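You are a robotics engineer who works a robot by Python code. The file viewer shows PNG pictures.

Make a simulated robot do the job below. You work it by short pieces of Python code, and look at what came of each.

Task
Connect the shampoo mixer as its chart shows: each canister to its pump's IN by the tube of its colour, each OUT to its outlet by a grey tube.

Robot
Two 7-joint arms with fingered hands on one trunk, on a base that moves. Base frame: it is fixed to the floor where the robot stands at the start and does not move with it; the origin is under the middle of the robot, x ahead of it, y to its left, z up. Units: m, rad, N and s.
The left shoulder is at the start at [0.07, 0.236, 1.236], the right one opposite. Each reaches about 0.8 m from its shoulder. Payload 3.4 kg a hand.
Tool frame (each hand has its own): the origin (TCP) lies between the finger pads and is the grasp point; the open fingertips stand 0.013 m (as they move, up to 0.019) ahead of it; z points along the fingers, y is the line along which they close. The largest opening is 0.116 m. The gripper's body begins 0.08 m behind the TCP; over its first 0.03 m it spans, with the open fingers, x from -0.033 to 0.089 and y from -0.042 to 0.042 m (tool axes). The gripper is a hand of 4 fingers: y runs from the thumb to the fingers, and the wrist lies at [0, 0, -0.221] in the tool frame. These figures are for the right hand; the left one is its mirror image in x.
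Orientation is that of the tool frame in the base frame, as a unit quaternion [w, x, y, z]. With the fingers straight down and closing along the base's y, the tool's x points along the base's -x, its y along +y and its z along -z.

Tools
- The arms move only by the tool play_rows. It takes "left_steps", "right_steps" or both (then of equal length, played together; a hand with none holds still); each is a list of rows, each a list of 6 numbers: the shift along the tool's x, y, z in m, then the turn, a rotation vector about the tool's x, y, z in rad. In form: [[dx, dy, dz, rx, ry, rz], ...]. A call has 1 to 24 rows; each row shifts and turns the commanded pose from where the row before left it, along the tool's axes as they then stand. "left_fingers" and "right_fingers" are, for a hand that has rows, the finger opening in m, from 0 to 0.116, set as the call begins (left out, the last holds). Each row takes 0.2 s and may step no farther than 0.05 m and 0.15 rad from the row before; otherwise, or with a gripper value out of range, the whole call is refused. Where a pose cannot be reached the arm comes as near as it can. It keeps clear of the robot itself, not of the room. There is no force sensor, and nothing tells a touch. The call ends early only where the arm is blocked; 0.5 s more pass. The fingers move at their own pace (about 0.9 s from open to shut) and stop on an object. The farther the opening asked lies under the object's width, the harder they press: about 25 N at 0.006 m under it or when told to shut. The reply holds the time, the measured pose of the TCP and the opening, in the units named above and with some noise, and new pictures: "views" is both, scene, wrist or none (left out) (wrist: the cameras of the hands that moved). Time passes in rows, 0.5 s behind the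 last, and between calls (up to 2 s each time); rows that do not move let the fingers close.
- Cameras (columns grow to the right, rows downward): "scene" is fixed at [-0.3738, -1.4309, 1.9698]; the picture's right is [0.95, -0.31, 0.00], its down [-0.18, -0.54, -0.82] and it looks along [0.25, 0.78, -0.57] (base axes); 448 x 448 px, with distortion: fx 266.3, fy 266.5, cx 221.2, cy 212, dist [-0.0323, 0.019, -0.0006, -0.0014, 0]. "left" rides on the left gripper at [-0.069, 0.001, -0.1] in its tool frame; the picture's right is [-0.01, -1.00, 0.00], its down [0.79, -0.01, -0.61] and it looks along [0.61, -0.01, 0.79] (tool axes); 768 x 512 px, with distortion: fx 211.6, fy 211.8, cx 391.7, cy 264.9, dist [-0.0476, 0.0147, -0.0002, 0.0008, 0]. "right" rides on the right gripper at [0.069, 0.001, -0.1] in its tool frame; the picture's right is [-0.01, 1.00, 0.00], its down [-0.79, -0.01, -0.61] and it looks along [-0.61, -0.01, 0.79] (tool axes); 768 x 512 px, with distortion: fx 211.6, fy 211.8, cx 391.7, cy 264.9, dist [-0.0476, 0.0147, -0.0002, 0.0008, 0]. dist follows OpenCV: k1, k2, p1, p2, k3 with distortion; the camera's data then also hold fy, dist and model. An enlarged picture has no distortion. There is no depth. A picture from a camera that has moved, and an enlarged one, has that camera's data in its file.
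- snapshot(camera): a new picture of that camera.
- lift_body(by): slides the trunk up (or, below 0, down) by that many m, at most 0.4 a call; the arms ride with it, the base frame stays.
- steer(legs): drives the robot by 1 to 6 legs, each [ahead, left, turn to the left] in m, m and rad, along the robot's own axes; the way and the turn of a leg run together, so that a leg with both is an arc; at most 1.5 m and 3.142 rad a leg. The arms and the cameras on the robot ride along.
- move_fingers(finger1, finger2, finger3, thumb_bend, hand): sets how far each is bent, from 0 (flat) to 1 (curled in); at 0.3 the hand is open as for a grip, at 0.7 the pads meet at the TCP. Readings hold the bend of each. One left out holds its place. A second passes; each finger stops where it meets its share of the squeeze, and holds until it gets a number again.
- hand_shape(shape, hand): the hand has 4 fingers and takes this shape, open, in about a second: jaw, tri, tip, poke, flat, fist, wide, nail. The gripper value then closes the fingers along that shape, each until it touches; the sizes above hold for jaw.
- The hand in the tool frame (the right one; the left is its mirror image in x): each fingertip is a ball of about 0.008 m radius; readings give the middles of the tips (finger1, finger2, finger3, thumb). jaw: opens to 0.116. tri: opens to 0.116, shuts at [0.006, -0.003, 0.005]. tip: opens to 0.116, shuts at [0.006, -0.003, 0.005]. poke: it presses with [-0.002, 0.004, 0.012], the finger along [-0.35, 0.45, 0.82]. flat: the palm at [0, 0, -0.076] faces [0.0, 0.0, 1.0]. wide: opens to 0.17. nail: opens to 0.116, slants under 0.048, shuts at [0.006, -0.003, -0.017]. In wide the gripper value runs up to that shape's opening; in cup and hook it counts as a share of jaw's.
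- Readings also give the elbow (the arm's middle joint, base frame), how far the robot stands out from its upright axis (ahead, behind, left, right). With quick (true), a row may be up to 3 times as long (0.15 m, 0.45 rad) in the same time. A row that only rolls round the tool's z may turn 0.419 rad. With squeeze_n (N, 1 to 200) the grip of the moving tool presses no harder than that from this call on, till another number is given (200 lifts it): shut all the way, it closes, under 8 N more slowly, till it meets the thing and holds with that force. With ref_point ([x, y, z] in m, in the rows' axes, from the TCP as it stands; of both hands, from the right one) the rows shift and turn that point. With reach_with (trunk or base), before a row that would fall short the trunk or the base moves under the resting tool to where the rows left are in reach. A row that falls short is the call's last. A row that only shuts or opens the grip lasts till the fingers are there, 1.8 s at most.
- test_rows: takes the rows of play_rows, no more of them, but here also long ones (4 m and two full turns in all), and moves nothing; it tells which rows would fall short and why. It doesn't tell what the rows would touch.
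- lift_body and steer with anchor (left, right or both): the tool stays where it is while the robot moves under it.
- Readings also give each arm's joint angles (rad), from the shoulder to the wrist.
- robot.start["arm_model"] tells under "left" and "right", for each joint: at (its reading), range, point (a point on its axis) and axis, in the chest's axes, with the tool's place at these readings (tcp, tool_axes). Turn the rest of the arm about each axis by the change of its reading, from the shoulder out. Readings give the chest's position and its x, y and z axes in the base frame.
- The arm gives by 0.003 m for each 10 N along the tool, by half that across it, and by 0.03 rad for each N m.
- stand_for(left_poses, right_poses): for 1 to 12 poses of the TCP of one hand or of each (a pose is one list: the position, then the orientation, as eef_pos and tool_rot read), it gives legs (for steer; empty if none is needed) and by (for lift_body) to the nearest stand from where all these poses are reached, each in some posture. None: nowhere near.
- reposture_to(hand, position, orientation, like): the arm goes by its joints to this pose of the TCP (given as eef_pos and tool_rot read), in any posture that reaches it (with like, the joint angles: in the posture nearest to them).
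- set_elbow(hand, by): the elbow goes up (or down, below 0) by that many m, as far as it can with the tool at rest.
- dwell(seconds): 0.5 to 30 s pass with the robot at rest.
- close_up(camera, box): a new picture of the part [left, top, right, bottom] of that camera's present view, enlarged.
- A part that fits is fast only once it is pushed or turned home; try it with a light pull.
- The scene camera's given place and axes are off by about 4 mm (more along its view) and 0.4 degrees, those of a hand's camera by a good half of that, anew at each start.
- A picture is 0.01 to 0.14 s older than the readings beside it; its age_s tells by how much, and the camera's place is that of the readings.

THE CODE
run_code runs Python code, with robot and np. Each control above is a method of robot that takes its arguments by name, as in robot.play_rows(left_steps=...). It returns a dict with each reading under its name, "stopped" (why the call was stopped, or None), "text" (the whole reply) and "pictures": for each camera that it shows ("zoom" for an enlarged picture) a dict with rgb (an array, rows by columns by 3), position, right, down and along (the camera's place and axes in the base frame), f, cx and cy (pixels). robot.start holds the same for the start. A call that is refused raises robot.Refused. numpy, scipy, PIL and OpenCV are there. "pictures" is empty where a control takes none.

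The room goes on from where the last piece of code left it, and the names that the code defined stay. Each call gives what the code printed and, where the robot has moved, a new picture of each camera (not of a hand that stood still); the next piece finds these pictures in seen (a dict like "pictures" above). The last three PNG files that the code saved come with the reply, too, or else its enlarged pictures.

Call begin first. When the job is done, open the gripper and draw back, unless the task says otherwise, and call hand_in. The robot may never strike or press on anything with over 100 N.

Request:
begin()

```text
The code runs in /workdir/runs/start0.
time: 0.0
left_eef_pos: [0.5297, 0.0863, 1.3205]
left_tool_rot: [0.0, 0.0, 1.0, 0.0]
left_gripper_width: 0.1158
left_shape: jaw
left_bend: [0.3, 0.3, 0.3, 0.3]
left_fingertips: [[-0.0188, 0.0656, 0.005], [0.019, 0.0661, 0.0053], [0.0198, -0.0663, 0.0043], [-0.0192, -0.066, 0.0054]]
left_joint angles: [2.244, 0.014, -1.841, 0.55, -0.99, 2.009, -0.997]
left_elbow: [0.2867, 0.2096, 1.4015]
right_eef_pos: [0.3942, -0.2512, 1.3183]
right_tool_rot: [-0.001, 0.001, 1.0, 0.001]
right_gripper_width: 0.116
right_shape: jaw
right_bend: [0.3, 0.3, 0.3, 0.3]
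right_fingertips: [[0.0194, 0.0659, 0.0054], [-0.0195, 0.0657, 0.0051], [-0.0194, -0.0658, 0.0048], [0.0186, -0.0662, 0.0055]]
right_joint angles: [-0.11, 2.557, 0.552, 1.611, -0.562, 1.73, 2.056]
right_elbow: [0.1168, -0.3732, 1.4693]
trunk travel left (down, up): [-0.742, 0.198]
robot x, y, heading: [0.0012, -0.0007, -0.0]
stands out: [0.626, 0.263, 0.294, 0.452]
chest position: [0.0023, -0.0024, 1.2358]
chest axes: [[1.0, 0.0, -0.0026], [0.0, 1.0, 0.0008], [0.0026, -0.0008, 1.0]]
at 0 s; pictures: scene, right, left
```

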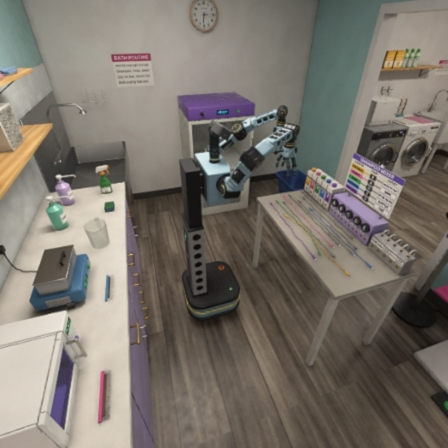

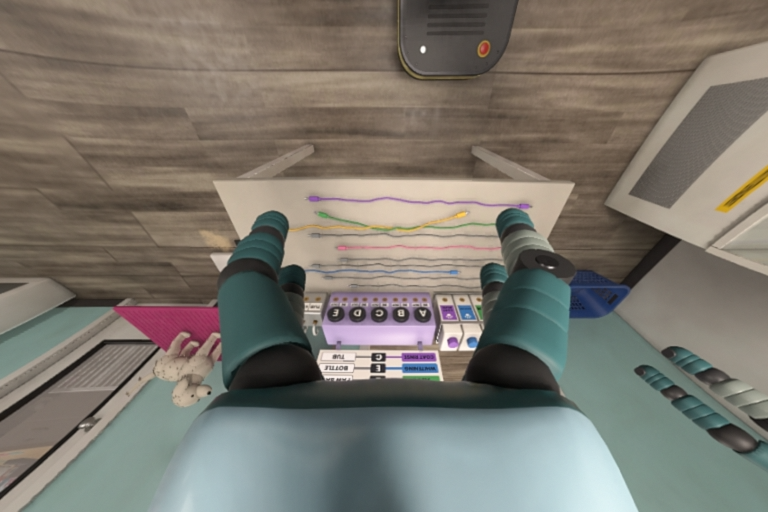

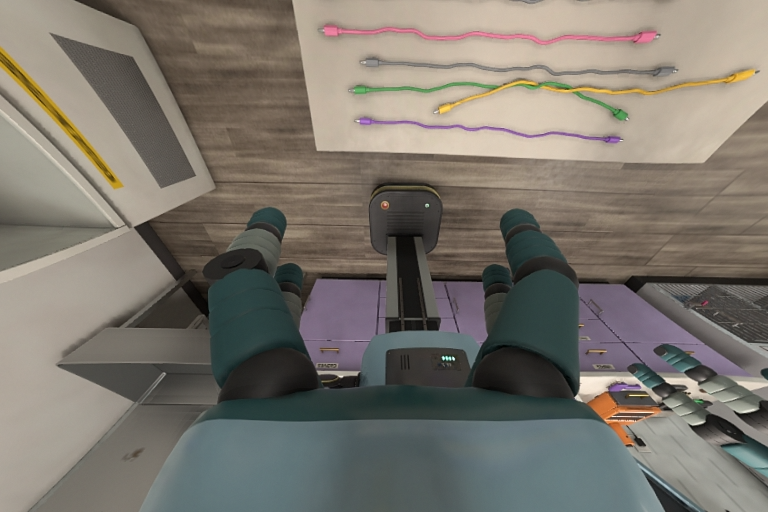

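```python
import json, time
from PIL import Image
print(robot.start.keys())
print(robot.start['text'][:200])
print(json.dumps(robot.start['arm_model']))
for k,v in robot.start['pictures'].items():
    print(k, {a:b for a,b in v.items() if a!='rgb'})
r=robot.close_up(camera='scene', box=[250,140,430,320])
Image.fromarray(r['pictures']['zoom']['rgb']).save('a.png')
r=robot.close_up(camera='right', box=[290,280,490,400])
Image.fromarray(r['pictures']['zoom']['rgb'][::-1,::-1]).save('b.png')
print({a:b for a,b in r['pictures']['zoom'].items() if a!='rgb'}, r['pictures']['zoom']['rgb'].shape)
r=robot.close_up(camera='scene', box=[335,140,415,220])
Image.fromarray(r['pictures']['zoom']['rgb']).save('c.png')
```

```text
dict_keys(['stopped', 'text', 'time', 'left_eef_pos', 'left_tool_rot', 'left_gripper_width', 'left_shape', 'left_bend', 'left_fingertips', 'left_joint angles', 'left_elbow', 'right_eef_pos', 'right_tool_rot', 'right_gripper_width', 'right_shape', 'right_bend', 'right_fingertips', 'right_joint angles', 'right_elbow', 'trunk travel left (down, up)', 'robot x, y, heading', 'stands out', 'chest position', 'chest axes', 'pictures', 'arm_model'])
time: 0.0
left_eef_pos: [0.5297, 0.0863, 1.3205]
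left_tool_rot: [0.0, 0.0, 1.0, 0.0]
left_gripper_width: 0.1158
left_shape: jaw
left_bend: [0.3, 0.3, 0.3, 0.3]
left_fingertips: [[-0.0188, 0.0656, 0.00
{"left": {"at": [2.24397, 0.01466, -1.84132, 0.55065, -0.9896, 2.0087, -0.99623], "range": [[-1.15192, 2.96706], [-0.40143, 2.56563], [-2.56563, 2.56563], [0.03491, 2.51327], [-2.86234, 2.86234], [-2.00713, 2.00713], [-3.00197, 3.00197]], "point": [[0.0668, 0.1701, 0.0001], [0.0668, 0.237, 0.0001], [0.1308, 0.2383, 0.0514], [0.2853, 0.2136, 0.1654], [0.3663, 0.1896, 0.2213], [0.5227, 0.0882, 0.3098], [0.523, 0.0881, 0.2548]], "axis": [[0.0, -1.0, 0.0008], [-0.6254, 0.0006, 0.7803], [-0.7802, -0.0152, -0.6254], [0.5997, 0.2666, -0.7546], [-0.7581, 0.4913, -0.4289], [0.5435, 0.8394, 0.0008], [-0.0049, 0.0023, 1.0]], "slides": [false, false, false, false, false, false, false], "tcp": [0.5238, 0.0877, 0.0884], "tool_axes": [[-1.0, 0.0, -0.0049], [0.0, 1.0, -0.0023], [0.0049, -0.0023, -1.0]]}, "right": {"at": [-0.10996, 2.55691, 0.55187, 1.61059, -0.56165, 1.72962, 2.05582], "range": [[-1.15192, 2.96706], [-0.40143, 2.56563], [-2.56563, 2.56563], [0.03491, 2.51327], [-2.86234, 2.86234], [-2.00713, 2.00713], [-3.00197, 3.00197]], "point": [[0.0668, -0.1682, 0.0004], [0.0668, -0.2351, 0.0004], [0.0742, -0.2804, 0.0685], [0.1164, -0.3734, 0.2329], [0.2048, -0.3441, 0.2728], [0.3851, -0.2494, 0.3064], [0.3854, -0.2494, 0.2514]], "axis": [[0.0, -1.0, 0.0008], [-0.9942, 0.0001, 0.1072], [0.0894, -0.5513, 0.8295], [-0.471, 0.7105, 0.5229], [0.8734, 0.459, 0.163], [-0.4647, 0.8854, -0.003], [0.0058, -0.0004, -1.0]], "slides": [false, false, false, false, false, false, false], "tcp": [0.3863, -0.2495, 0.085], "tool_axes": [[-1.0, 0.0016, -0.0058], [0.0016, 1.0, -0.0004], [0.0058, -0.0004, -1.0]]}}
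scene {'position': array([-0.3738, -1.4309,  1.9698]), 'right': array([ 0.9509, -0.3096,  0.    ]), 'down': array([-0.1774, -0.5449, -0.8195]), 'along': array([ 0.2537,  0.7793, -0.573 ]), 'f': 266.3, 'cx': 221.2, 'cy': 212.0, 'fy': 266.5, 'dist': array([-0.0323,  0.019 , -0.0006, -0.0014,  0.    ]), 'model': 'radial', 'age_s': 0.097}
right {'position': array([ 0.3234, -0.251 ,  1.4182]), 'right': array([1.060e-02, 9.999e-01, 6.000e-04]), 'down': array([ 0.7934, -0.0088,  0.6086]), 'along': array([ 0.6086, -0.006 , -0.7935]), 'f': 211.6, 'cx': 391.7, 'cy': 264.9, 'fy': 211.8, 'dist': array([-0.0476,  0.0147, -0.0002,  0.0008,  0.    ]), 'model': 'radial', 'age_s': 0.106}
left {'position': array([0.6003, 0.0864, 1.4207]), 'right': array([ 0.0083, -1.    , -0.    ]), 'down': array([-0.7949, -0.0066,  0.6067]), 'along': array([-0.6067, -0.005 , -0.795 ]), 'f': 211.6, 'cx': 391.7, 'cy': 264.9, 'fy': 211.8, 'dist': array([-0.0476,  0.0147, -0.0002,  0.0008,  0.    ]), 'model': 'radial', 'age_s': 0.104}
{'position': array([ 0.3234, -0.251 ,  1.4182]), 'right': array([1.060e-02, 9.999e-01, 6.000e-04]), 'down': array([ 0.7934, -0.0088,  0.6086]), 'along': array([ 0.6086, -0.006 , -0.7935]), 'f': 792.0, 'cx': 391.4, 'cy': -31.7, 'age_s': 0.106} (512, 768, 3)
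at 0 s; pictures: a.png, b.png, c.png
```

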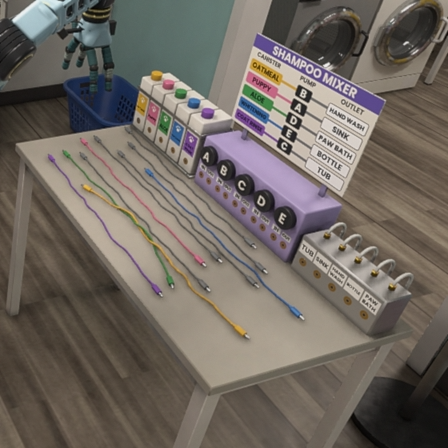

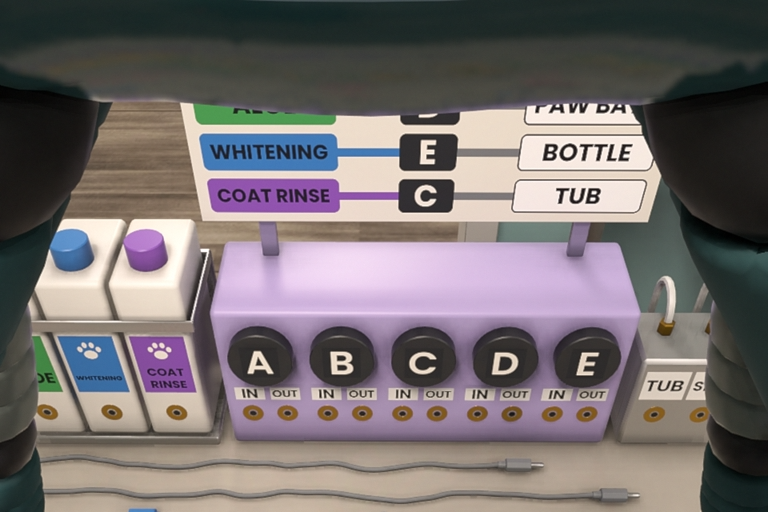

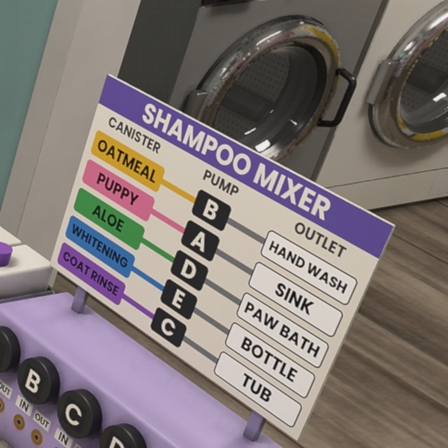

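```python
import cv2, pickle, os
from scipy.spatial.transform import Rotation as Rot
np.set_printoptions(precision=4, suppress=True, linewidth=160)
def q2R(q): return Rot.from_quat([q[1],q[2],q[3],q[0]]).as_matrix()
def R2q(R):
    q=Rot.from_matrix(R).as_quat(); return [float(q[3]),float(q[0]),float(q[1]),float(q[2])]
def ray(pic,uv):
    uv=np.array(uv,float).reshape(-1,2)
    K=np.array([[pic['f'],0,pic['cx']],[0,pic.get('fy',pic['f']),pic['cy']],[0,0,1]])
    d=np.array(pic.get('dist',np.zeros(5)),float)
    n=cv2.undistortPointsIter(uv.reshape(-1,1,2),K,d,None,None,(cv2.TERM_CRITERIA_COUNT|cv2.TERM_CRITERIA_EPS,50,1e-9)).reshape(-1,2)
    v=n[:,:1]*pic['right']+n[:,1:]*pic['down']+pic['along']
    v/=np.linalg.norm(v,axis=1,keepdims=True)
    return v if len(v)>1 else v[0]
def proj(pic,P):
    P=np.array(P,float).reshape(-1,3)-pic['position']
    c=np.stack([P@pic['right'],P@pic['down'],P@pic['along']],1)
    K=np.array([[pic['f'],0,pic['cx']],[0,pic.get('fy',pic['f']),pic['cy']],[0,0,1]])
    d=np.array(pic.get('dist',np.zeros(5)),float)
    u=cv2.projectPoints(c,np.zeros(3),np.zeros(3),K,d)[0].reshape(-1,2)
    return u if len(u)>1 else u[0]
def tri(obs):
    A=np.zeros((3,3));b=np.zeros(3)
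    for pic,uv in obs:
        v=ray(pic,uv);M=np.eye(3)-np.outer(v,v);A+=M;b+=M@pic['position']
    P=np.linalg.solve(A,b)
    return P,[np.round(proj(p,P)-np.array(uv),1) for p,uv in obs]
def onplane(pic,uv,z,axis=2):
    v=ray(pic,uv); t=(z-pic['position'][axis])/v[...,axis]
    return pic['position']+v*(t[...,None] if np.ndim(t) else t)
S=robot.start['pictures']
print(tri([(S['right'],(573,183)),(S['left'],(316,151)),(S['scene'],(257,197))]))
print(tri([(S['right'],(214,181)),(S['left'],(704,162)),(S['scene'],(334,297))]))
print(tri([(S['right'],(314,199)),(S['left'],(611,139))]))
print(tri([(S['right'],(524,206)),(S['left'],(366,121))]))
za=robot.close_up(camera='scene', box=[250,140,430,320])['pictures']['zoom']
zb=robot.close_up(camera='right', box=[290,280,490,400])['pictures']['zoom']
f=lambda u,v:(767-u,511-v)
print('A',tri([(za,(207,157)),(zb,f(259,362))]))
print('E',tri([(za,(286,218)),(zb,f(588,364))]))
print('tub',tri([(za,(303,263)),(zb,f(654,414))]))
print('purple',tri([(za,(184,160)),(zb,f(177,412))]))
```

```text
(array([0.5043, 0.2879, 0.7894]), [array([ 1.8, -0.8]), array([ 0.6, -0.7]), array([0.2, 0.1])])
(array([ 0.4835, -0.77  ,  0.7951]), [array([-0.2, -1.4]), array([-3.7,  1.5]), array([ 1.7, -0.4])])
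(array([ 0.5443, -0.4843,  0.8019]), [array([ 0.3, -0.4]), array([ 0.8, -0.4])])
(array([0.5712, 0.1494, 0.807 ]), [array([-0.2,  0.1]), array([-0.2,  0.2])])
A (array([ 0.9158, -0.1461,  0.921 ]), [array([ 1.4, -1.4]), array([-0.2, -6. ])])
E (array([ 0.9156, -0.4596,  0.9219]), [array([ 0.2, -0.3]), array([ 0.1, -0.9])])
tub (array([ 0.9253, -0.5468,  0.8416]), [array([ 1.6, -1.3]), array([ 0.5, -4.7])])
purple (array([ 0.9222, -0.053 ,  0.8509]), [array([ 1.5, -1.4]), array([ 0., -6.])])
at 0 s; pictures: 005_zoom.png, 006_zoom.png
```

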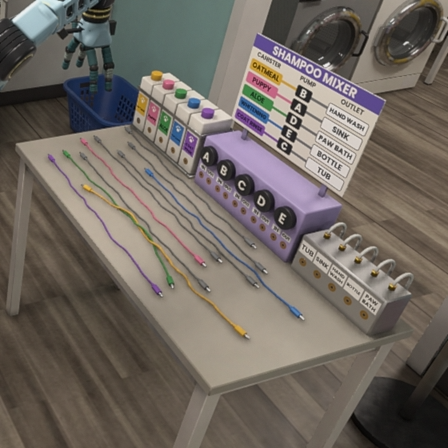

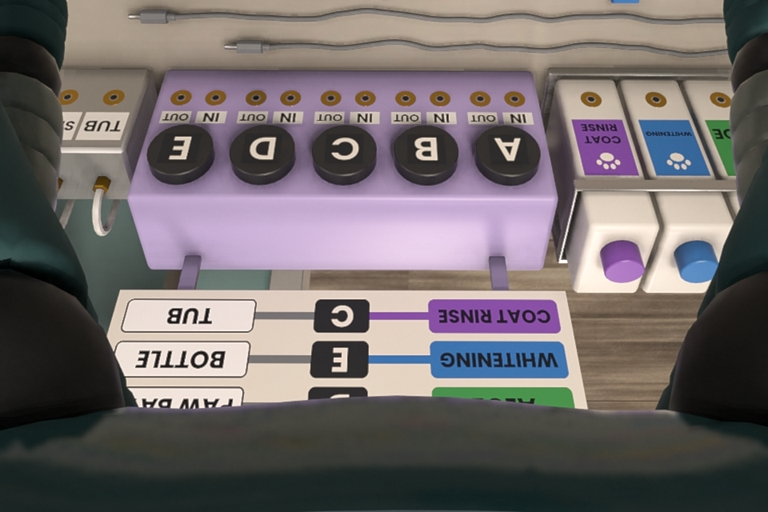

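```python
ST={'r':robot.start}
def upd(r):
    ST['r']=r
    if r.get('stopped'): print('STOPPED:',r['stopped'])
    return r
def pose(h):
    r=ST['r']; return np.array(r[h+'_eef_pos'],float), q2R(r[h+'_tool_rot'])
def Rz(a): return Rot.from_euler('z',a,degrees=True).as_matrix()
def Ry(a): return Rot.from_euler('y',a,degrees=True).as_matrix()
def Rx(a): return Rot.from_euler('x',a,degrees=True).as_matrix()
def toolR(h,yaw,tilt,roll=0):
    # camera on the far (heading) side, fingers lean toward heading by tilt
    R0=np.diag([-1.,1,-1]) if h=='left' else np.diag([1.,-1,-1])
    return Rz(yaw)@Rx(roll)@Ry(-tilt)@R0
def mkrows(p0,R0,way,ds=0.04,da=0.13):
    rows=[]
    for w in way:
        p1,R1=np.array(w[0],float),w[1]
        d=w[2] if len(w)>2 else ds
        rv=Rot.from_matrix(R0.T@R1).as_rotvec()
        n=max(1,int(np.ceil(max(np.linalg.norm(p1-p0)/d,np.linalg.norm(rv)/da)-1e-9)))
        dR=Rot.from_rotvec(rv/n).as_matrix(); R=R0.copy()
        for i in range(n):
            rows.append([float(x) for x in list(R.T@(p1-p0)/n)+list(rv/n)]); R=R@dR
        p0,R0=p1,R1
    return rows
def play(h,rows,fingers=None,**kw):
    for i in range(0,len(rows),24):
        a={h+'_steps':rows[i:i+24]}
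        if fingers is not None: a[h+'_fingers']=fingers
        r=upd(robot.play_rows(**a,**kw))
        if r.get('stopped'): print(r['text']); break
    return r
def err(h,p,R):
    p1,R1=pose(h); return p1-np.array(p), np.degrees(Rot.from_matrix(R1@R.T).as_rotvec())
def snap(c): return robot.snapshot(camera=c)['pictures'][c]
def zoom(c,box): return robot.close_up(camera=c,box=[int(round(b)) for b in box])['pictures']['zoom']
def save(p,n): Image.fromarray(p['rgb'] if isinstance(p,dict) else p).save(n)
p0,R0=pose('left')
tp=np.array([0.62,0.05,1.10]);tR=toolR('left',0,38)
rows=mkrows(p0,R0,[(tp,tR)])
print(robot.test_rows(left_steps=rows)['text'])
r=play('left',rows)
print(r['text']); print(err('left',tp,tR))
for i in range(3):
    r=upd(robot.play_rows(left_steps=[[0]*6])); print(err('left',tp,tR))
```

```text
every row is in reach
left fingertips at the last pose, as now bent (base frame): [[0.637, 0.116, 1.109], [0.607, 0.116, 1.085], [0.607, -0.016, 1.086], [0.637, -0.016, 1.109]]
time: 2.8
left_eef_pos: [0.6195, 0.0496, 1.0997]
left_tool_rot: [0.324, 0.0, 0.946, 0.0]
left_gripper_width: 0.1158
left_shape: jaw
left_bend: [0.3, 0.3, 0.3, 0.3]
left_fingertips: [[-0.0188, 0.0656, 0.005], [0.019, 0.0661, 0.0053], [0.0198, -0.0663, 0.0043], [-0.0192, -0.066, 0.0054]]
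left_joint angles: [2.122, 0.274, -2.145, 1.559, -1.695, 0.967, -0.215]
left_elbow: [0.3085, 0.289, 1.3648]
right_eef_pos: [0.3944, -0.2512, 1.3182]
right_tool_rot: [-0.001, 0.001, 1.0, 0.001]
right_gripper_width: 0.116
right_shape: jaw
right_bend: [0.3, 0.3, 0.3, 0.3]
right_fingertips: [[0.0194, 0.0659, 0.0054], [-0.0195, 0.0657, 0.0051], [-0.0194, -0.0658, 0.0048], [0.0186, -0.0662, 0.0055]]
right_joint angles: [-0.112, 2.557, 0.552, 1.607, -0.56, 1.731, 2.054]
right_elbow: [0.1201, -0.3746, 1.4698]
left joints allow a turn about the tool's z of: [2.793, -3.316]
trunk travel left (down, up): [-0.742, 0.198]
robot x, y, heading: [0.0012, -0.0007, -0.0]
stands out: [0.649, 0.263, 0.359, 0.451]
chest position: [0.0022, -0.0022, 1.2356]
chest axes: [[1.0, 0.0, -0.0025], [0.0, 1.0, 0.0006], [0.0025, -0.0006, 1.0]]
(array([-0.0005, -0.0004, -0.0003]), array([0.    , 0.1879, 0.    ]))
(array([-0.0006, -0.0001,  0.0001]), array([0.    , 0.1879, 0.    ]))
(array([-0.0005,  0.0001,  0.0002]), array([0.    , 0.1879, 0.    ]))
(array([-0.0005,  0.0001,  0.0002]), array([0.    , 0.1879, 0.    ]))
at 4 s; pictures: scene, left
```

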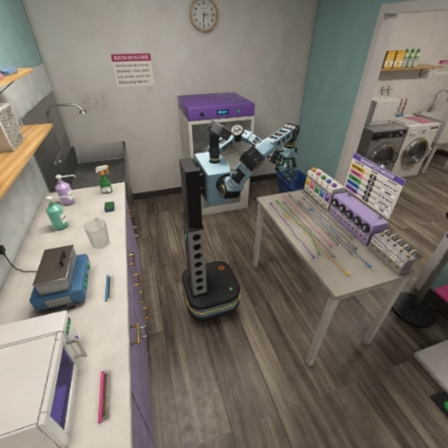

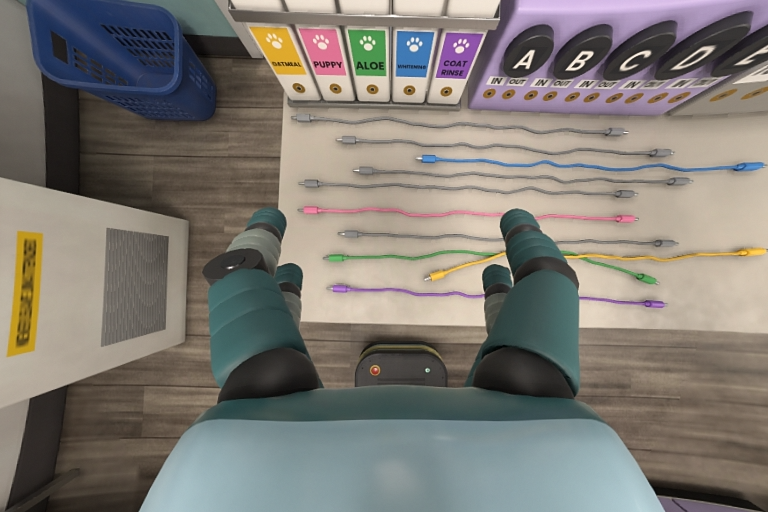

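```python
L1=snap('left')
z=zoom('left',[280,90,460,210]); save(z,'a.png'); L1a=z
z=zoom('left',[280,190,460,310]); save(z,'b.png'); L1b=z
for sh in ['tri','tip','nail','jaw']:
    r=upd(robot.hand_shape(shape=sh,hand='left'))
    print(sh, r['left_gripper_width'], r['left_bend'], r['left_fingertips'])
    for w in [0.05,0.03,0.012]:
        r=upd(robot.play_rows(left_steps=[[0]*6]*2,left_fingers=w))
        print('  ',w, r['left_gripper_width'], r['left_bend'], r['left_fingertips'])
    globals()['im_'+sh]=snap('left')['rgb'][130:430,220:560]
save(np.vstack([np.hstack([im_tri,im_tip]),np.hstack([im_nail,im_jaw])]),'c.png')
```

```text
tri 0.1158 [0.3, 0.3, 0.3, 0.3] [[-0.0188, 0.0656, 0.005], [0.019, 0.0661, 0.0053], [0.0198, -0.0663, 0.0043], [-0.0192, -0.066, 0.0054]]
   0.05 0.0496 [0.53, 0.53, 0.53, 0.53] [[-0.0196, 0.0341, 0.0037], [0.0192, 0.0333, 0.004], [0.0193, -0.0317, 0.0048], [-0.0191, -0.0338, 0.0044]]
   0.03 0.029 [0.6, 0.6, 0.6, 0.6] [[-0.019, 0.0233, 0.0056], [0.0188, 0.023, 0.0052], [0.019, -0.023, 0.0051], [-0.0192, -0.0226, 0.0054]]
   0.012 0.0101 [0.71, 0.7, 0.71, 0.67] [[-0.019, 0.0071, 0.0025], [0.0191, 0.0081, 0.0028], [0.0196, -0.0077, 0.0026], [-0.0188, -0.0097, 0.0032]]
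tip 0.1163 [0.31, 0.31, 0.31, 0.25] [[-0.019, 0.0644, 0.005], [0.0186, 0.0639, 0.0043], [0.0193, -0.065, 0.0057], [-0.0188, -0.0647, 0.0048]]
   0.05 0.0492 [0.53, 0.53, 0.53, 0.53] [[-0.0192, 0.0331, 0.0051], [0.0191, 0.0328, 0.0045], [0.0191, -0.0331, 0.0053], [-0.0184, -0.0329, 0.0054]]
   0.03 0.0292 [0.6, 0.6, 0.6, 0.6] [[-0.0183, 0.0219, 0.0043], [0.0184, 0.0218, 0.004], [0.0194, -0.0217, 0.0046], [-0.0187, -0.0231, 0.0052]]
   0.012 0.0123 [0.66, 0.67, 0.66, 0.66] [[-0.0185, 0.0145, 0.0032], [0.0186, 0.0131, 0.0037], [0.0194, -0.0138, 0.0043], [-0.0186, -0.0136, 0.0054]]
nail 0.1157 [0.31, 0.31, 0.31, 0.3] [[-0.0191, 0.064, 0.0045], [0.0186, 0.0638, 0.0057], [0.0196, -0.0636, 0.006], [-0.0188, -0.0645, 0.0058]]
   0.05 0.0506 [0.56, 0.56, 0.56, 0.48] [[-0.0187, 0.0297, -0.0099], [0.0181, 0.0304, -0.011], [0.0182, -0.0304, -0.0113], [-0.0193, -0.0309, -0.0121]]
   0.03 0.0294 [0.64, 0.64, 0.64, 0.48] [[-0.0188, 0.0231, -0.0167], [0.0192, 0.0227, -0.0175], [0.0189, -0.0221, -0.0173], [-0.0192, -0.0228, -0.0171]]
   0.012 0.0126 [0.72, 0.72, 0.72, 0.48] [[-0.0193, 0.0139, -0.0184], [0.019, 0.0145, -0.018], [0.0192, -0.014, -0.0177], [-0.0189, -0.0136, -0.0165]]
jaw 0.1136 [0.32, 0.32, 0.32, 0.31] [[-0.0194, 0.0624, 0.0063], [0.0192, 0.063, 0.0061], [0.0193, -0.063, 0.0046], [-0.0189, -0.0632, 0.0047]]
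   0.05 0.0493 [0.54, 0.53, 0.53, 0.52] [[-0.0191, 0.0316, 0.0033], [0.0194, 0.032, 0.0044], [0.0188, -0.0325, 0.0055], [-0.0187, -0.0334, 0.0036]]
   0.03 0.0263 [0.63, 0.63, 0.63, 0.61] [[-0.0193, 0.0189, 0.0032], [0.0194, 0.0195, 0.0026], [0.0185, -0.0195, 0.005], [-0.0188, -0.0186, 0.0038]]
   0.012 0.0111 [0.68, 0.68, 0.68, 0.66] [[-0.019, 0.0105, 0.0034], [0.0188, 0.0114, 0.0042], [0.0182, -0.0114, 0.0032], [-0.0188, -0.0115, 0.0043]]
at 25 s; pictures: scene, left, a.png, b.png, c.png
```

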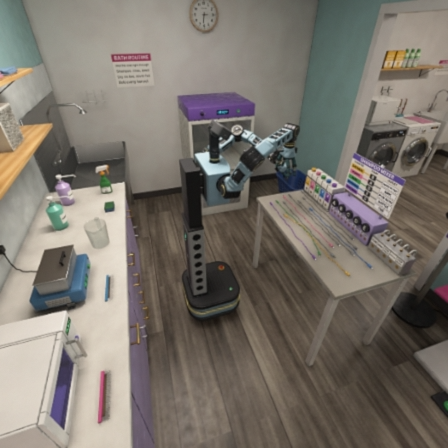

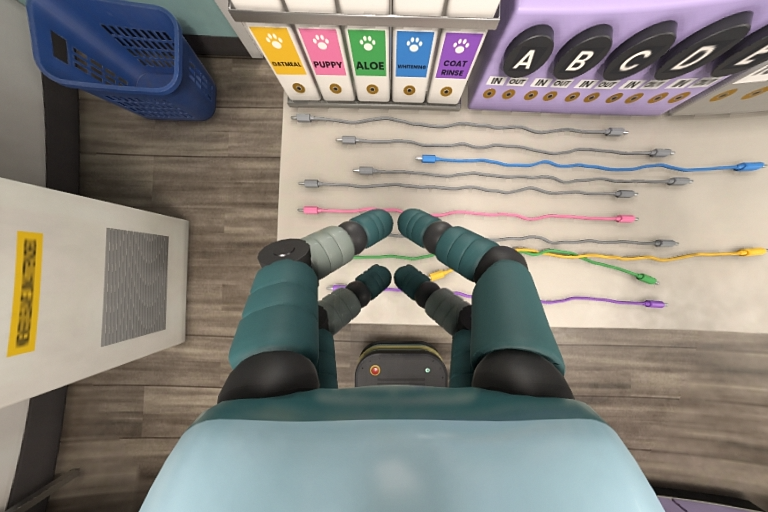

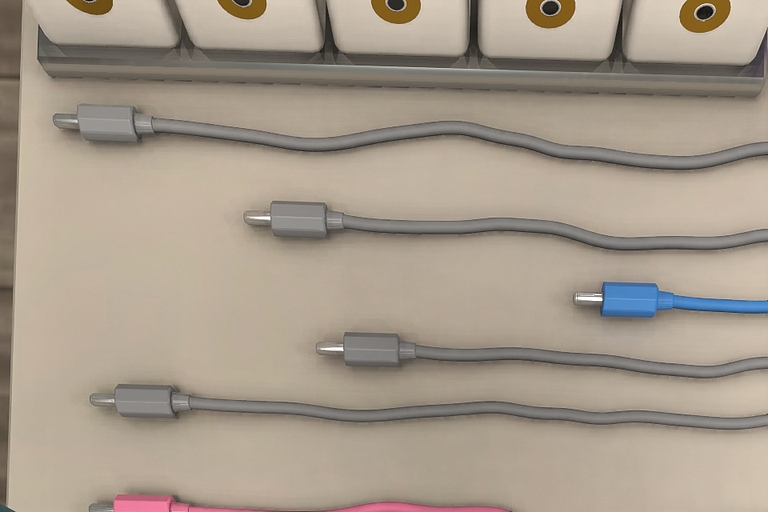

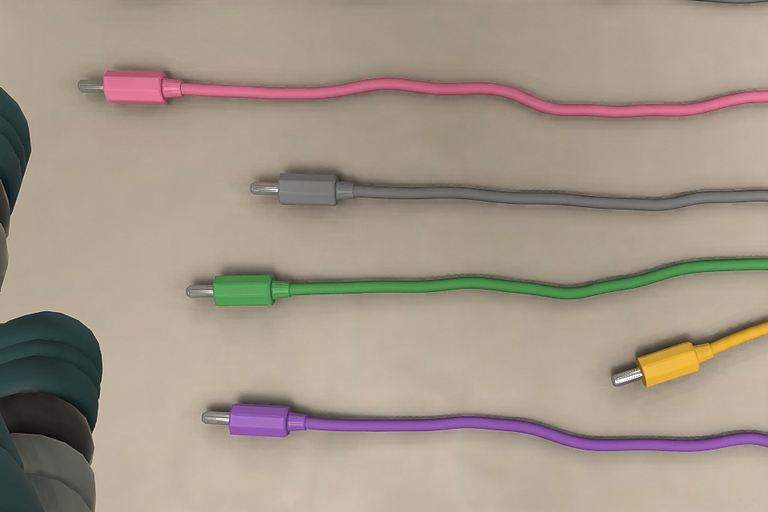

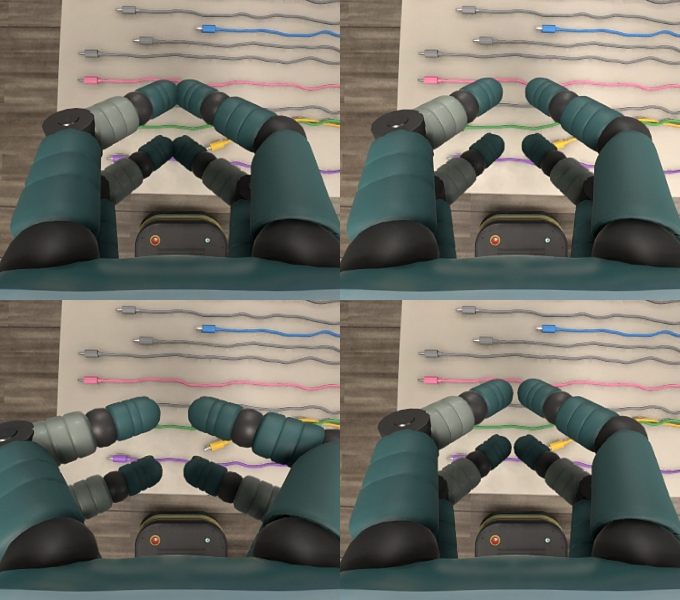

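```python
ims=[]
for b in [0.3,0.15,0.0]:
    r=upd(robot.move_fingers(finger1=b,thumb_bend=b,finger2=0.6,finger3=0.6,hand='left'))
    r=upd(robot.dwell(seconds=0.5))
    print(b, r['left_gripper_width'], r['left_bend'], r['left_fingertips'])
ims.append(snap('left')['rgb'])
for b in [0.7,0.8,0.9,1.0]:
    r=upd(robot.move_fingers(finger1=b,hand='left'))
    r=upd(robot.dwell(seconds=0.5))
    print('f1',b, r['left_gripper_width'], r['left_bend'], r['left_fingertips'])
ims.append(snap('left')['rgb'])
for b in [0.5,0.7,1.0]:
    r=upd(robot.move_fingers(thumb_bend=b,hand='left'))
    r=upd(robot.dwell(seconds=0.5))
    print('th',b, r['left_gripper_width'], r['left_bend'], r['left_fingertips'])
ims.append(snap('left')['rgb'])
save(np.hstack([i[130:480,120:660] for i in ims[:2]]),'a.png')
print(r['text'])
```

```text
0.3 0.1126 [0.33, 0.6, 0.6, 0.28] [[-0.0189, 0.0605, 0.0067], [0.0187, 0.0219, 0.0042], [0.0191, -0.0218, 0.0039], [-0.0183, -0.0664, 0.0054]]
0.15 0.1442 [0.16, 0.6, 0.6, 0.12] [[-0.0188, 0.0789, -0.0022], [0.0187, 0.0219, 0.0042], [0.0191, -0.0218, 0.0039], [-0.0191, -0.0803, -0.0026]]
0.0 0.1689 [0.0, 0.6, 0.6, 0.0] [[-0.0191, 0.0921, -0.0123], [0.0187, 0.0219, 0.0042], [0.0191, -0.0218, 0.0039], [-0.0195, -0.0921, -0.0107]]
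f1 0.7 0.0974 [0.61, 0.6, 0.6, 0.0] [[-0.019, 0.0194, 0.0074], [0.0187, 0.0219, 0.0042], [0.0191, -0.0218, 0.0039], [-0.0195, -0.0921, -0.0107]]
f1 0.8 0.0696 [0.8, 0.6, 0.6, 0.0] [[-0.0188, -0.0062, -0.0079], [0.0187, 0.0219, 0.0042], [0.0191, -0.0218, 0.0039], [-0.0195, -0.0921, -0.0107]]
f1 0.9 0.0603 [0.9, 0.6, 0.6, 0.0] [[-0.0194, -0.018, -0.0239], [0.0187, 0.0219, 0.0042], [0.0191, -0.0218, 0.0039], [-0.0195, -0.0921, -0.0107]]
f1 1.0 0.0625 [1.0, 0.6, 0.6, 0.0] [[-0.0189, -0.0205, -0.0416], [0.0187, 0.0219, 0.0042], [0.0191, -0.0218, 0.0039], [-0.0195, -0.0921, -0.0107]]
th 0.5 0.0347 [1.0, 0.6, 0.6, 0.5] [[-0.0189, -0.0205, -0.0416], [0.0187, 0.0219, 0.0042], [0.0191, -0.0218, 0.0039], [-0.0194, -0.0371, 0.0046]]
th 0.7 0.033 [1.0, 0.6, 0.6, 0.7] [[-0.0186, -0.02, -0.0419], [0.0187, 0.0219, 0.0042], [0.0191, -0.0218, 0.0039], [-0.0191, -0.0088, 0.0058]]
th 1.0 0.0276 [0.99, 0.6, 0.6, 0.97] [[-0.0196, -0.0174, -0.042], [0.0187, 0.0219, 0.0042], [0.0191, -0.0218, 0.0039], [-0.0191, 0.0131, -0.0133]]
time: 42.0
left_eef_pos: [0.6195, 0.0501, 1.1002]
left_tool_rot: [0.324, 0.0, 0.946, 0.0]
left_gripper_width: 0.0276
left_shape: fingers
left_bend: [0.99, 0.6, 0.6, 0.97]
left_fingertips: [[-0.0196, -0.0174, -0.042], [0.0187, 0.0219, 0.0042], [0.0191, -0.0218, 0.0039], [-0.0191, 0.0131, -0.0133]]
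left_joint angles: [2.122, 0.276, -2.145, 1.557, -1.693, 0.967, -0.218]
left_elbow: [0.3085, 0.289, 1.3648]
right_eef_pos: [0.3946, -0.2512, 1.3182]
right_tool_rot: [-0.001, 0.001, 1.0, 0.001]
right_gripper_width: 0.116
right_shape: jaw
right_bend: [0.3, 0.3, 0.3, 0.3]
right_fingertips: [[0.0194, 0.0659, 0.0054], [-0.0195, 0.0657, 0.0051], [-0.0194, -0.0658, 0.0048], [0.0186, -0.0662, 0.0055]]
right_joint angles: [-0.112, 2.557, 0.552, 1.607, -0.562, 1.731, 2.054]
right_elbow: [0.1201, -0.3746, 1.4698]
trunk travel left (down, up): [-0.742, 0.198]
robot x, y, heading: [0.0012, -0.0007, -0.0]
stands out: [0.64, 0.263, 0.359, 0.451]
chest position: [0.0023, -0.0022, 1.2356]
chest axes: [[1.0, 0.0, -0.0026], [0.0, 1.0, 0.0007], [0.0026, -0.0007, 1.0]]
at 42 s; pictures: scene, left, a.png
```

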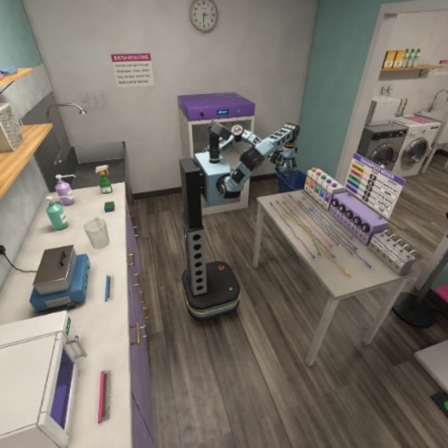

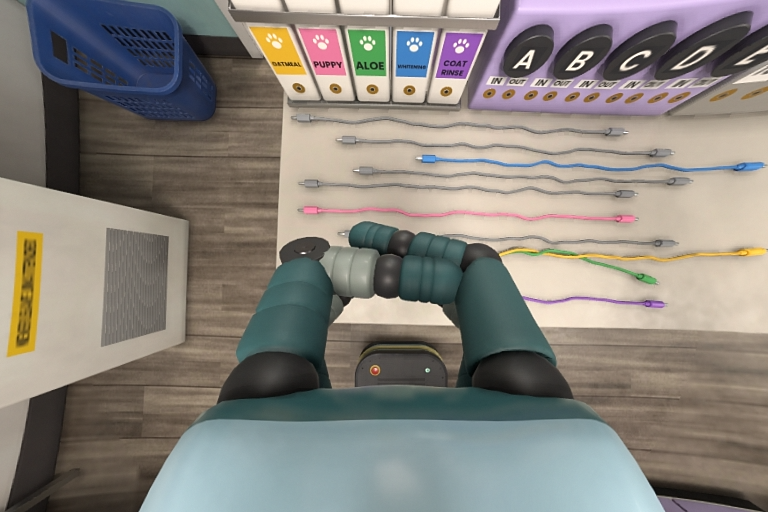

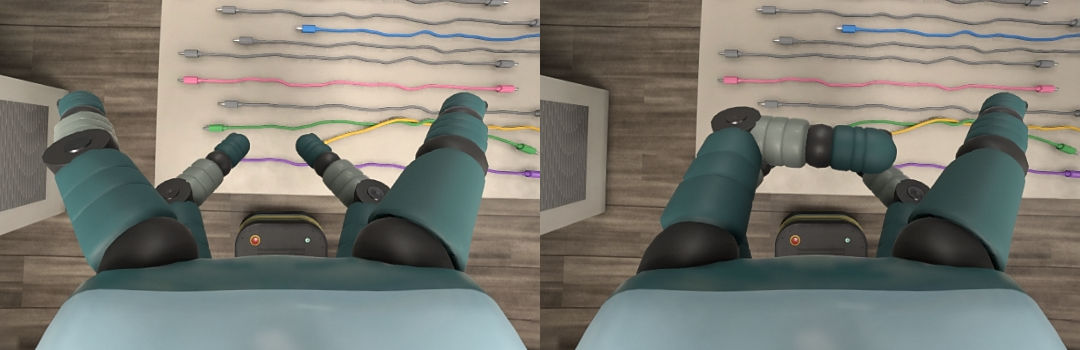

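```python
r=upd(robot.move_fingers(thumb_bend=0.0,hand='left'))
r=upd(robot.move_fingers(finger1=0.0,hand='left'))
AM=robot.start['arm_model']
def fk_chest(h,q,full=False):
    m=AM[h];R=np.eye(3);t=np.zeros(3);pts=[];axs=[]
    for i in range(7):
        a=np.array(m['axis'][i]);a=a/np.linalg.norm(a);p=np.array(m['point'][i])
        pts.append(R@p+t);axs.append(R@a)
        Ri=Rot.from_rotvec(a*(q[i]-m['at'][i])).as_matrix()
        t=t+R@(p-Ri@p);R=R@Ri
    P=R@np.array(m['tcp'])+t; T=R@np.array(m['tool_axes']).T
    return (P,T,np.array(pts),np.array(axs)) if full else (P,T)
def chest():
    r=ST['r'];return np.array(r['chest position']),np.array(r['chest axes']).T
for h in ['left','right']:
    P,T=fk_chest(h,r[h+'_joint angles']);c,C=chest()
    print(c+C@P,pose(h)[0],np.degrees(Rot.from_matrix(C@T@pose(h)[1].T).as_rotvec()))
def ik(h,p,R,q0,c=None,C=None,iters=80,center=0.02):
    if c is None: c,C=chest()
    if C is None: C=np.eye(3)
    p=C.T@(np.array(p)-c);R=C.T@R
    rg=np.array(AM[h]['range']);q=np.array(q0,float);mid=rg.mean(1);hw=(rg[:,1]-rg[:,0])/2
    for it in range(iters):
        P,T,pts,axs=fk_chest(h,q,True)
        e=np.r_[p-P,0.3*Rot.from_matrix(R@T.T).as_rotvec()]
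        J=np.vstack([np.cross(axs,P-pts).T,0.3*axs.T])
        Jp=J.T@np.linalg.inv(J@J.T+1e-4*np.eye(6))
        g=-center*((q-mid)/hw)**5*10 if it<iters-15 else np.zeros(7)
        dq=Jp@e+(np.eye(7)-Jp@J)@g
        n=np.abs(dq).max()
        if n>0.3:dq*=0.3/n
        q=np.clip(q+dq,rg[:,0],rg[:,1])
    P,T=fk_chest(h,q)
    e=np.linalg.norm(p-P)+0.3*np.linalg.norm(Rot.from_matrix(R@T.T).as_rotvec())
    return q,e,np.minimum(q-rg[:,0],rg[:,1]-q).min()
def nearR(h,yaw,tilt,roll=0):
    # camera on the near side (behind), fingers lean toward heading by tilt
    R0=np.diag([-1.,1,-1]) if h=='right' else np.diag([1.,-1,-1])
    return Rz(yaw)@Rx(roll)@Ry(-tilt)@R0
p0,R0=pose('right')
tp=np.array([0.66,-0.33,1.02]);tR=nearR('right',0,10)
rows=mkrows(p0,R0,[(tp,tR)])
print(robot.test_rows(right_steps=rows)['text'])
```

```text
[0.6157 0.0501 1.1019] [0.6195 0.05   1.1002] [-0.1136 -0.2334  0.0401]
[ 0.3894 -0.2522  1.3197] [ 0.3946 -0.2512  1.3182] [-0.0602 -0.2703  0.0223]
right hand would fall short: row 11 (row 11: joint 1, 2 at its end (1 is at the shoulder); short by 0.038 m and 0.017 rad; another posture of the arm reaches the last pose; with reach_with the robot looks for a place from which the rows are in reach)
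right fingertips at the last pose, as now bent (base frame): [[0.64, -0.264, 1.013], [0.678, -0.264, 1.02], [0.678, -0.396, 1.02], [0.64, -0.396, 1.014]]
at 45 s; pictures: scene, left
```

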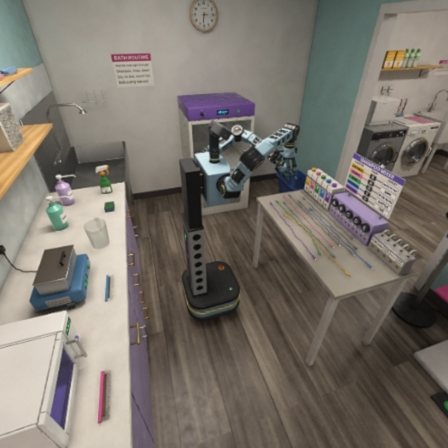

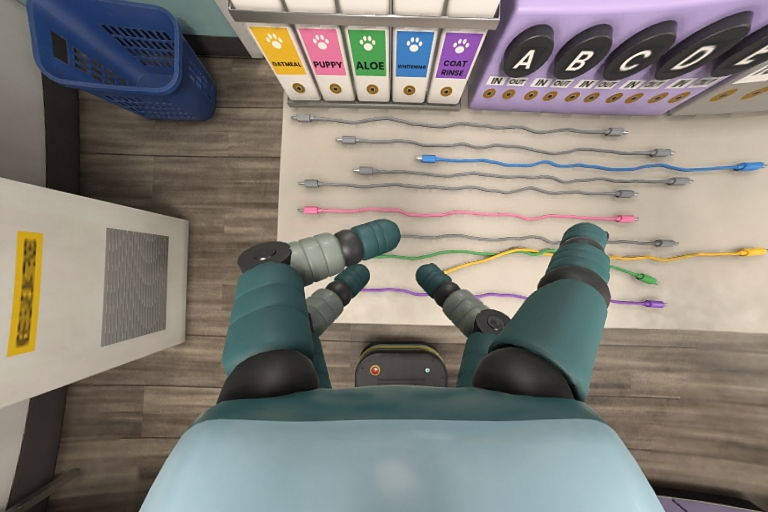

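```python
rng=np.random.default_rng(0)
def sols(h,p,R,c,n=30):
    rg=np.array(AM[h]['range']);out=[]
    for i in range(n):
        q,e,m=ik(h,p,R,rng.uniform(rg[:,0],rg[:,1])*0.8,c,np.eye(3),iters=60)
        if e<1e-3 and not any(np.abs(q-o[0]).max()<0.5 for o in out):
            out.append((q,m,c+fk_chest(h,q,True)[2][3]))
    return sorted(out,key=lambda o:-o[1])
c=np.array([0.30,-0.25,1.236])
for nm,p,yaw in [('ins',[0.885,-0.45,0.85],0),('insR',[0.885,-0.74,0.85],0),('pickR',[0.56,-0.46,0.81],-90),('pickL',[0.78,-0.2,0.81],90)]:
    print(nm)
    for q,m,el in sols('right',p,nearR('right',yaw,15),c,16): print('  ',np.round(q,2),round(m,2),np.round(el,2))
z=zoom('scene',[160,110,330,330]);save(z,'a.png')
```

```text
ins
   [ 0.89  0.55 -1.05  1.31  0.84 -1.32 -0.93] 0.69 [ 0.57 -0.61  1.09]
   [ 0.97  0.58 -1.19  1.31 -2.21  1.26  2.26] 0.65 [ 0.57 -0.61  1.11]
   [ 0.53  0.05 -0.17  1.31  0.09 -1.57 -1.42] 0.44 [ 0.53 -0.49  1.02]
   [ 0.54 -0.28  0.23  1.31  2.82  1.53  1.43] 0.05 [ 0.53 -0.42  1.02]
insR
   [ 0.95  0.85 -0.98  0.8  -1.89  1.11  1.43] 0.76 [ 0.54 -0.67  1.13]
   [ 0.81  0.74 -0.55  0.8   0.95 -1.23 -1.78] 0.76 [ 0.54 -0.66  1.11]
   [ 1.14  0.89 -1.41  0.8   1.54 -0.99 -1.69] 0.76 [ 0.54 -0.68  1.16]
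   [ 1.22  0.9  -1.6   0.8  -1.48  0.95  1.45] 0.76 [ 0.55 -0.68  1.17]
   [ 0.76  0.39  0.3   0.8   0.18 -1.4  -2.06] 0.61 [ 0.56 -0.6   1.07]
   [1.25 0.06 1.66 0.8  1.98 1.15 0.6 ] 0.46 [ 0.62 -0.53  1.15]
pickR
   [ 0.76  0.94 -1.6   2.26  0.72 -1.63  1.41] 0.25 [ 0.49 -0.69  1.1 ]
   [-0.48 -0.03 -0.29  2.26 -0.43 -1.85  0.14] 0.16 [ 0.27 -0.47  0.98]
   [-0.57 -0.4  -0.17  2.26  2.45  1.66  2.98] 0.0 [ 0.26 -0.37  1.01]
pickL
   [ 1.11  0.14 -1.6   1.14  1.33 -1.08 -2.14] 0.54 [ 0.61 -0.5   1.11]
   [ 1.12  0.14 -1.62  1.14 -1.79  1.07  1.  ] 0.54 [ 0.61 -0.5   1.12]
at 45 s; pictures: a.png
```

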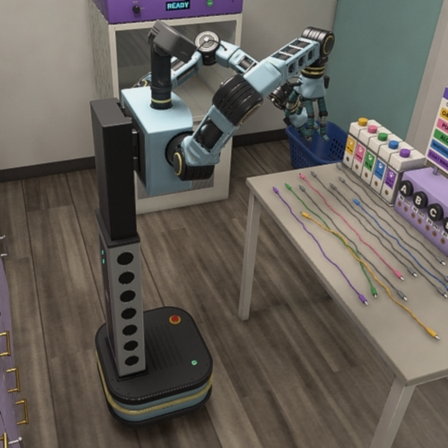

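```python
c,C=chest()
qR,e,m=ik('right',[0.42,-0.28,1.08],nearR('right',0,15),[0.9,0.55,-1.05,1.31,0.84,-1.32,-0.93]);print(qR,e,m)
for q,m,el in sols('left',[0.42,0.28,1.08],nearR('left',0,15),c,20): print('  ',np.round(q,2),round(m,2),np.round(el,2))
print(fk_chest('right',qR,True)[2][3]+c)
print(fk_chest('left',qR))
```

```text
[ 1.4194  1.3408 -1.2039  2.2479  1.4766 -1.5997 -0.682 ] 5.370327701485676e-16 0.2654029211781208
   [ 1.73  1.36 -1.54  2.25  1.52 -1.54 -0.69] 0.27 [0.15 0.5  1.25]
   [ 2.03  1.35 -1.85  2.25 -1.59  1.48  2.46] 0.27 [0.15 0.5  1.27]
   [ 1.15  1.31 -0.91  2.25  1.44 -1.67 -0.7 ] 0.27 [0.16 0.49 1.21]
   [ 1.43  1.35 -1.22  2.25 -1.66  1.6   2.45] 0.27 [0.16 0.5  1.23]
   [-0.36  1.99  0.46  2.25  1.72 -1.2  -0.7 ] 0.27 [0.14 0.48 1.34]
   [-0.35  2.01  0.44  2.25 -1.41  1.19  2.44] 0.27 [0.14 0.48 1.35]
[ 0.1581 -0.4975  1.2334]
(array([ 0.418 ,  0.2795, -0.155 ]), array([[ 0.9653,  0.0002,  0.2613],
       [ 0.0004, -1.    , -0.0008],
       [ 0.2613,  0.0009, -0.9653]]))
at 45 s; pictures: none, as the robot has not moved
```

```python
like=[1.3,1.3,-1.1,2.2,1.45,-1.6,-0.7]
r=upd(robot.reposture_to(hand='right',position=[0.43,-0.28,1.10],orientation=R2q(nearR('right',0,15)),like=like))
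print(r['text'][:50], r['right_joint angles'], err('right',[0.43,-0.28,1.10],nearR('right',0,15)))
r=upd(robot.reposture_to(hand='left',position=[0.43,0.24,1.10],orientation=R2q(nearR('left',0,15)),like=like))
print(r['text'])
```

```text
time: 49.6
left_eef_pos: [0.6195, 0.0497, 1.1002]
 [1.253, 1.276, -0.96, 2.206, 1.47, -1.709, -0.698] (array([0.0005, 0.0003, 0.0011]), array([-0.1136,  0.1816, -0.015 ]))
time: 53.1
left_eef_pos: [0.4305, 0.2416, 1.0998]
left_tool_rot: [-0.001, 0.991, 0.0, 0.133]
left_gripper_width: 0.169
left_shape: fingers
left_bend: [0.0, 0.6, 0.6, 0.0]
left_fingertips: [[-0.0189, 0.0927, -0.011], [0.0192, 0.0227, 0.0045], [0.0197, -0.0226, 0.0044], [-0.019, -0.0923, -0.011]]
left_joint angles: [1.347, 1.162, -1.052, 2.22, 1.454, -1.735, -0.572]
left_elbow: [0.203, 0.4778, 1.2231]
right_eef_pos: [0.4304, -0.2804, 1.1001]
right_tool_rot: [0.129, 0.0, 0.992, -0.001]
right_gripper_width: 0.116
right_shape: jaw
right_bend: [0.3, 0.3, 0.3, 0.3]
right_fingertips: [[0.0194, 0.0659, 0.0054], [-0.0195, 0.0657, 0.0051], [-0.0194, -0.0658, 0.0048], [0.0186, -0.0662, 0.0055]]
right_joint angles: [1.337, 1.285, -1.044, 2.199, 1.489, -1.691, -0.696]
right_elbow: [0.1683, -0.4945, 1.2294]
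trunk travel left (down, up): [-0.742, 0.198]
robot x, y, heading: [0.0012, -0.0007, -0.0]
stands out: [0.46, 0.263, 0.548, 0.562]
chest position: [0.0034, 0.0007, 1.2365]
chest axes: [[1.0, 0.0, -0.0022], [0.0, 1.0, 0.0002], [0.0022, -0.0002, 1.0]]
at 53 s; pictures: scene, right, left
```

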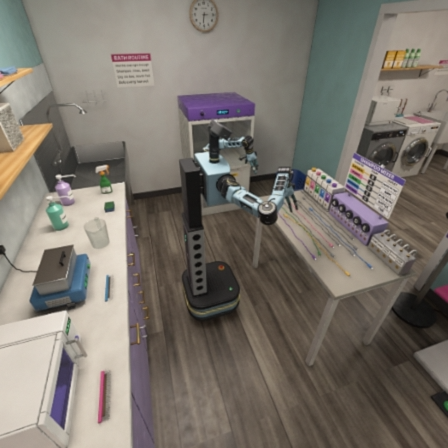

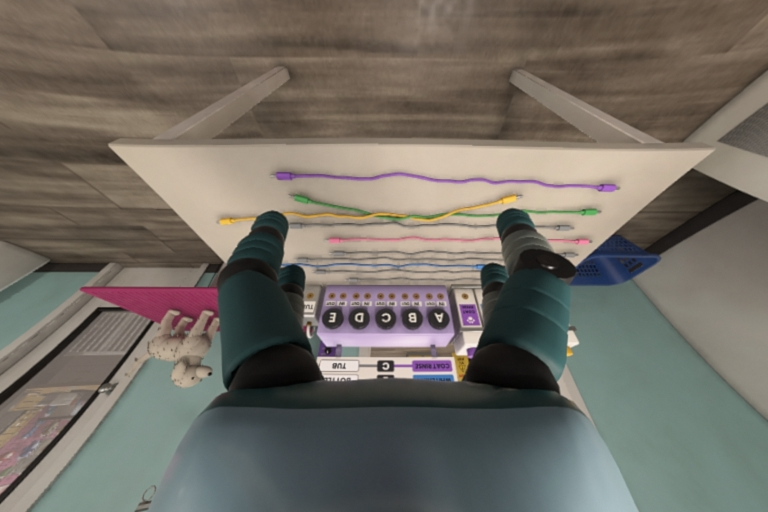

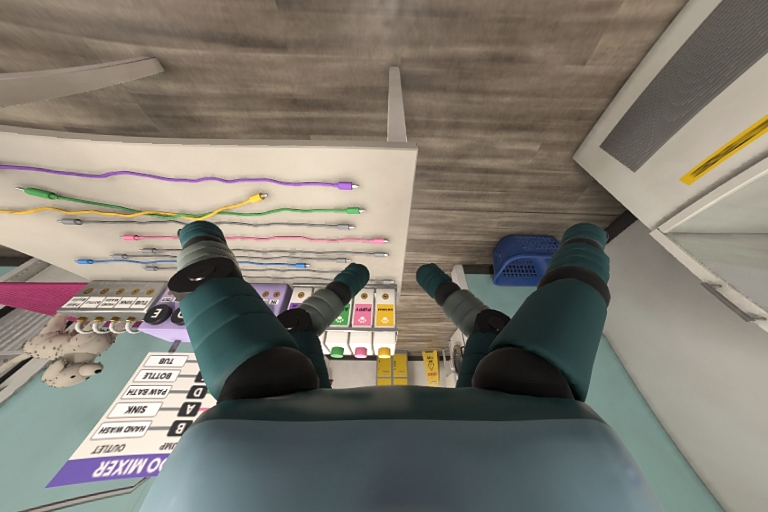

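```python
r=upd(robot.move_fingers(finger1=0.0,thumb_bend=0.0,finger2=0.55,finger3=0.55,hand='right'))
r=upd(robot.steer(legs=[[0,-0.245,0],[0.30,0,0]]))
r=upd(robot.dwell(seconds=0.5))
print(r['text'])
```

```text
time: 60.0
left_eef_pos: [0.7328, -0.0033, 1.0983]
left_tool_rot: [-0.003, 0.991, 0.0, 0.131]
left_gripper_width: 0.169
left_shape: fingers
left_bend: [0.0, 0.6, 0.6, 0.0]
left_fingertips: [[-0.0189, 0.0927, -0.011], [0.0192, 0.0227, 0.0045], [0.0197, -0.0226, 0.0044], [-0.019, -0.0923, -0.011]]
left_joint angles: [1.349, 1.159, -1.052, 2.215, 1.456, -1.738, -0.574]
left_elbow: [0.5069, 0.2355, 1.2208]
right_eef_pos: [0.7329, -0.5226, 1.0993]
right_tool_rot: [0.129, 0.0, 0.992, -0.001]
right_gripper_width: 0.1673
right_shape: fingers
right_bend: [0.0, 0.55, 0.55, 0.14]
right_fingertips: [[0.0189, 0.0921, -0.0104], [-0.0188, 0.0298, 0.0046], [-0.0185, -0.0299, 0.0045], [0.019, -0.0902, -0.0099]]
right_joint angles: [1.337, 1.29, -1.044, 2.203, 1.491, -1.689, -0.698]
right_elbow: [0.4712, -0.7369, 1.2264]
trunk travel left (down, up): [-0.743, 0.197]
robot x, y, heading: [0.3028, -0.2442, -0.001]
stands out: [0.46, 0.263, 0.547, 0.562]
chest position: [0.3047, -0.2436, 1.2356]
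chest axes: [[1.0, 0.0007, -0.0023], [-0.0007, 1.0, 0.0001], [0.0023, -0.0001, 1.0]]
at 60 s; pictures: scene, right, left
```

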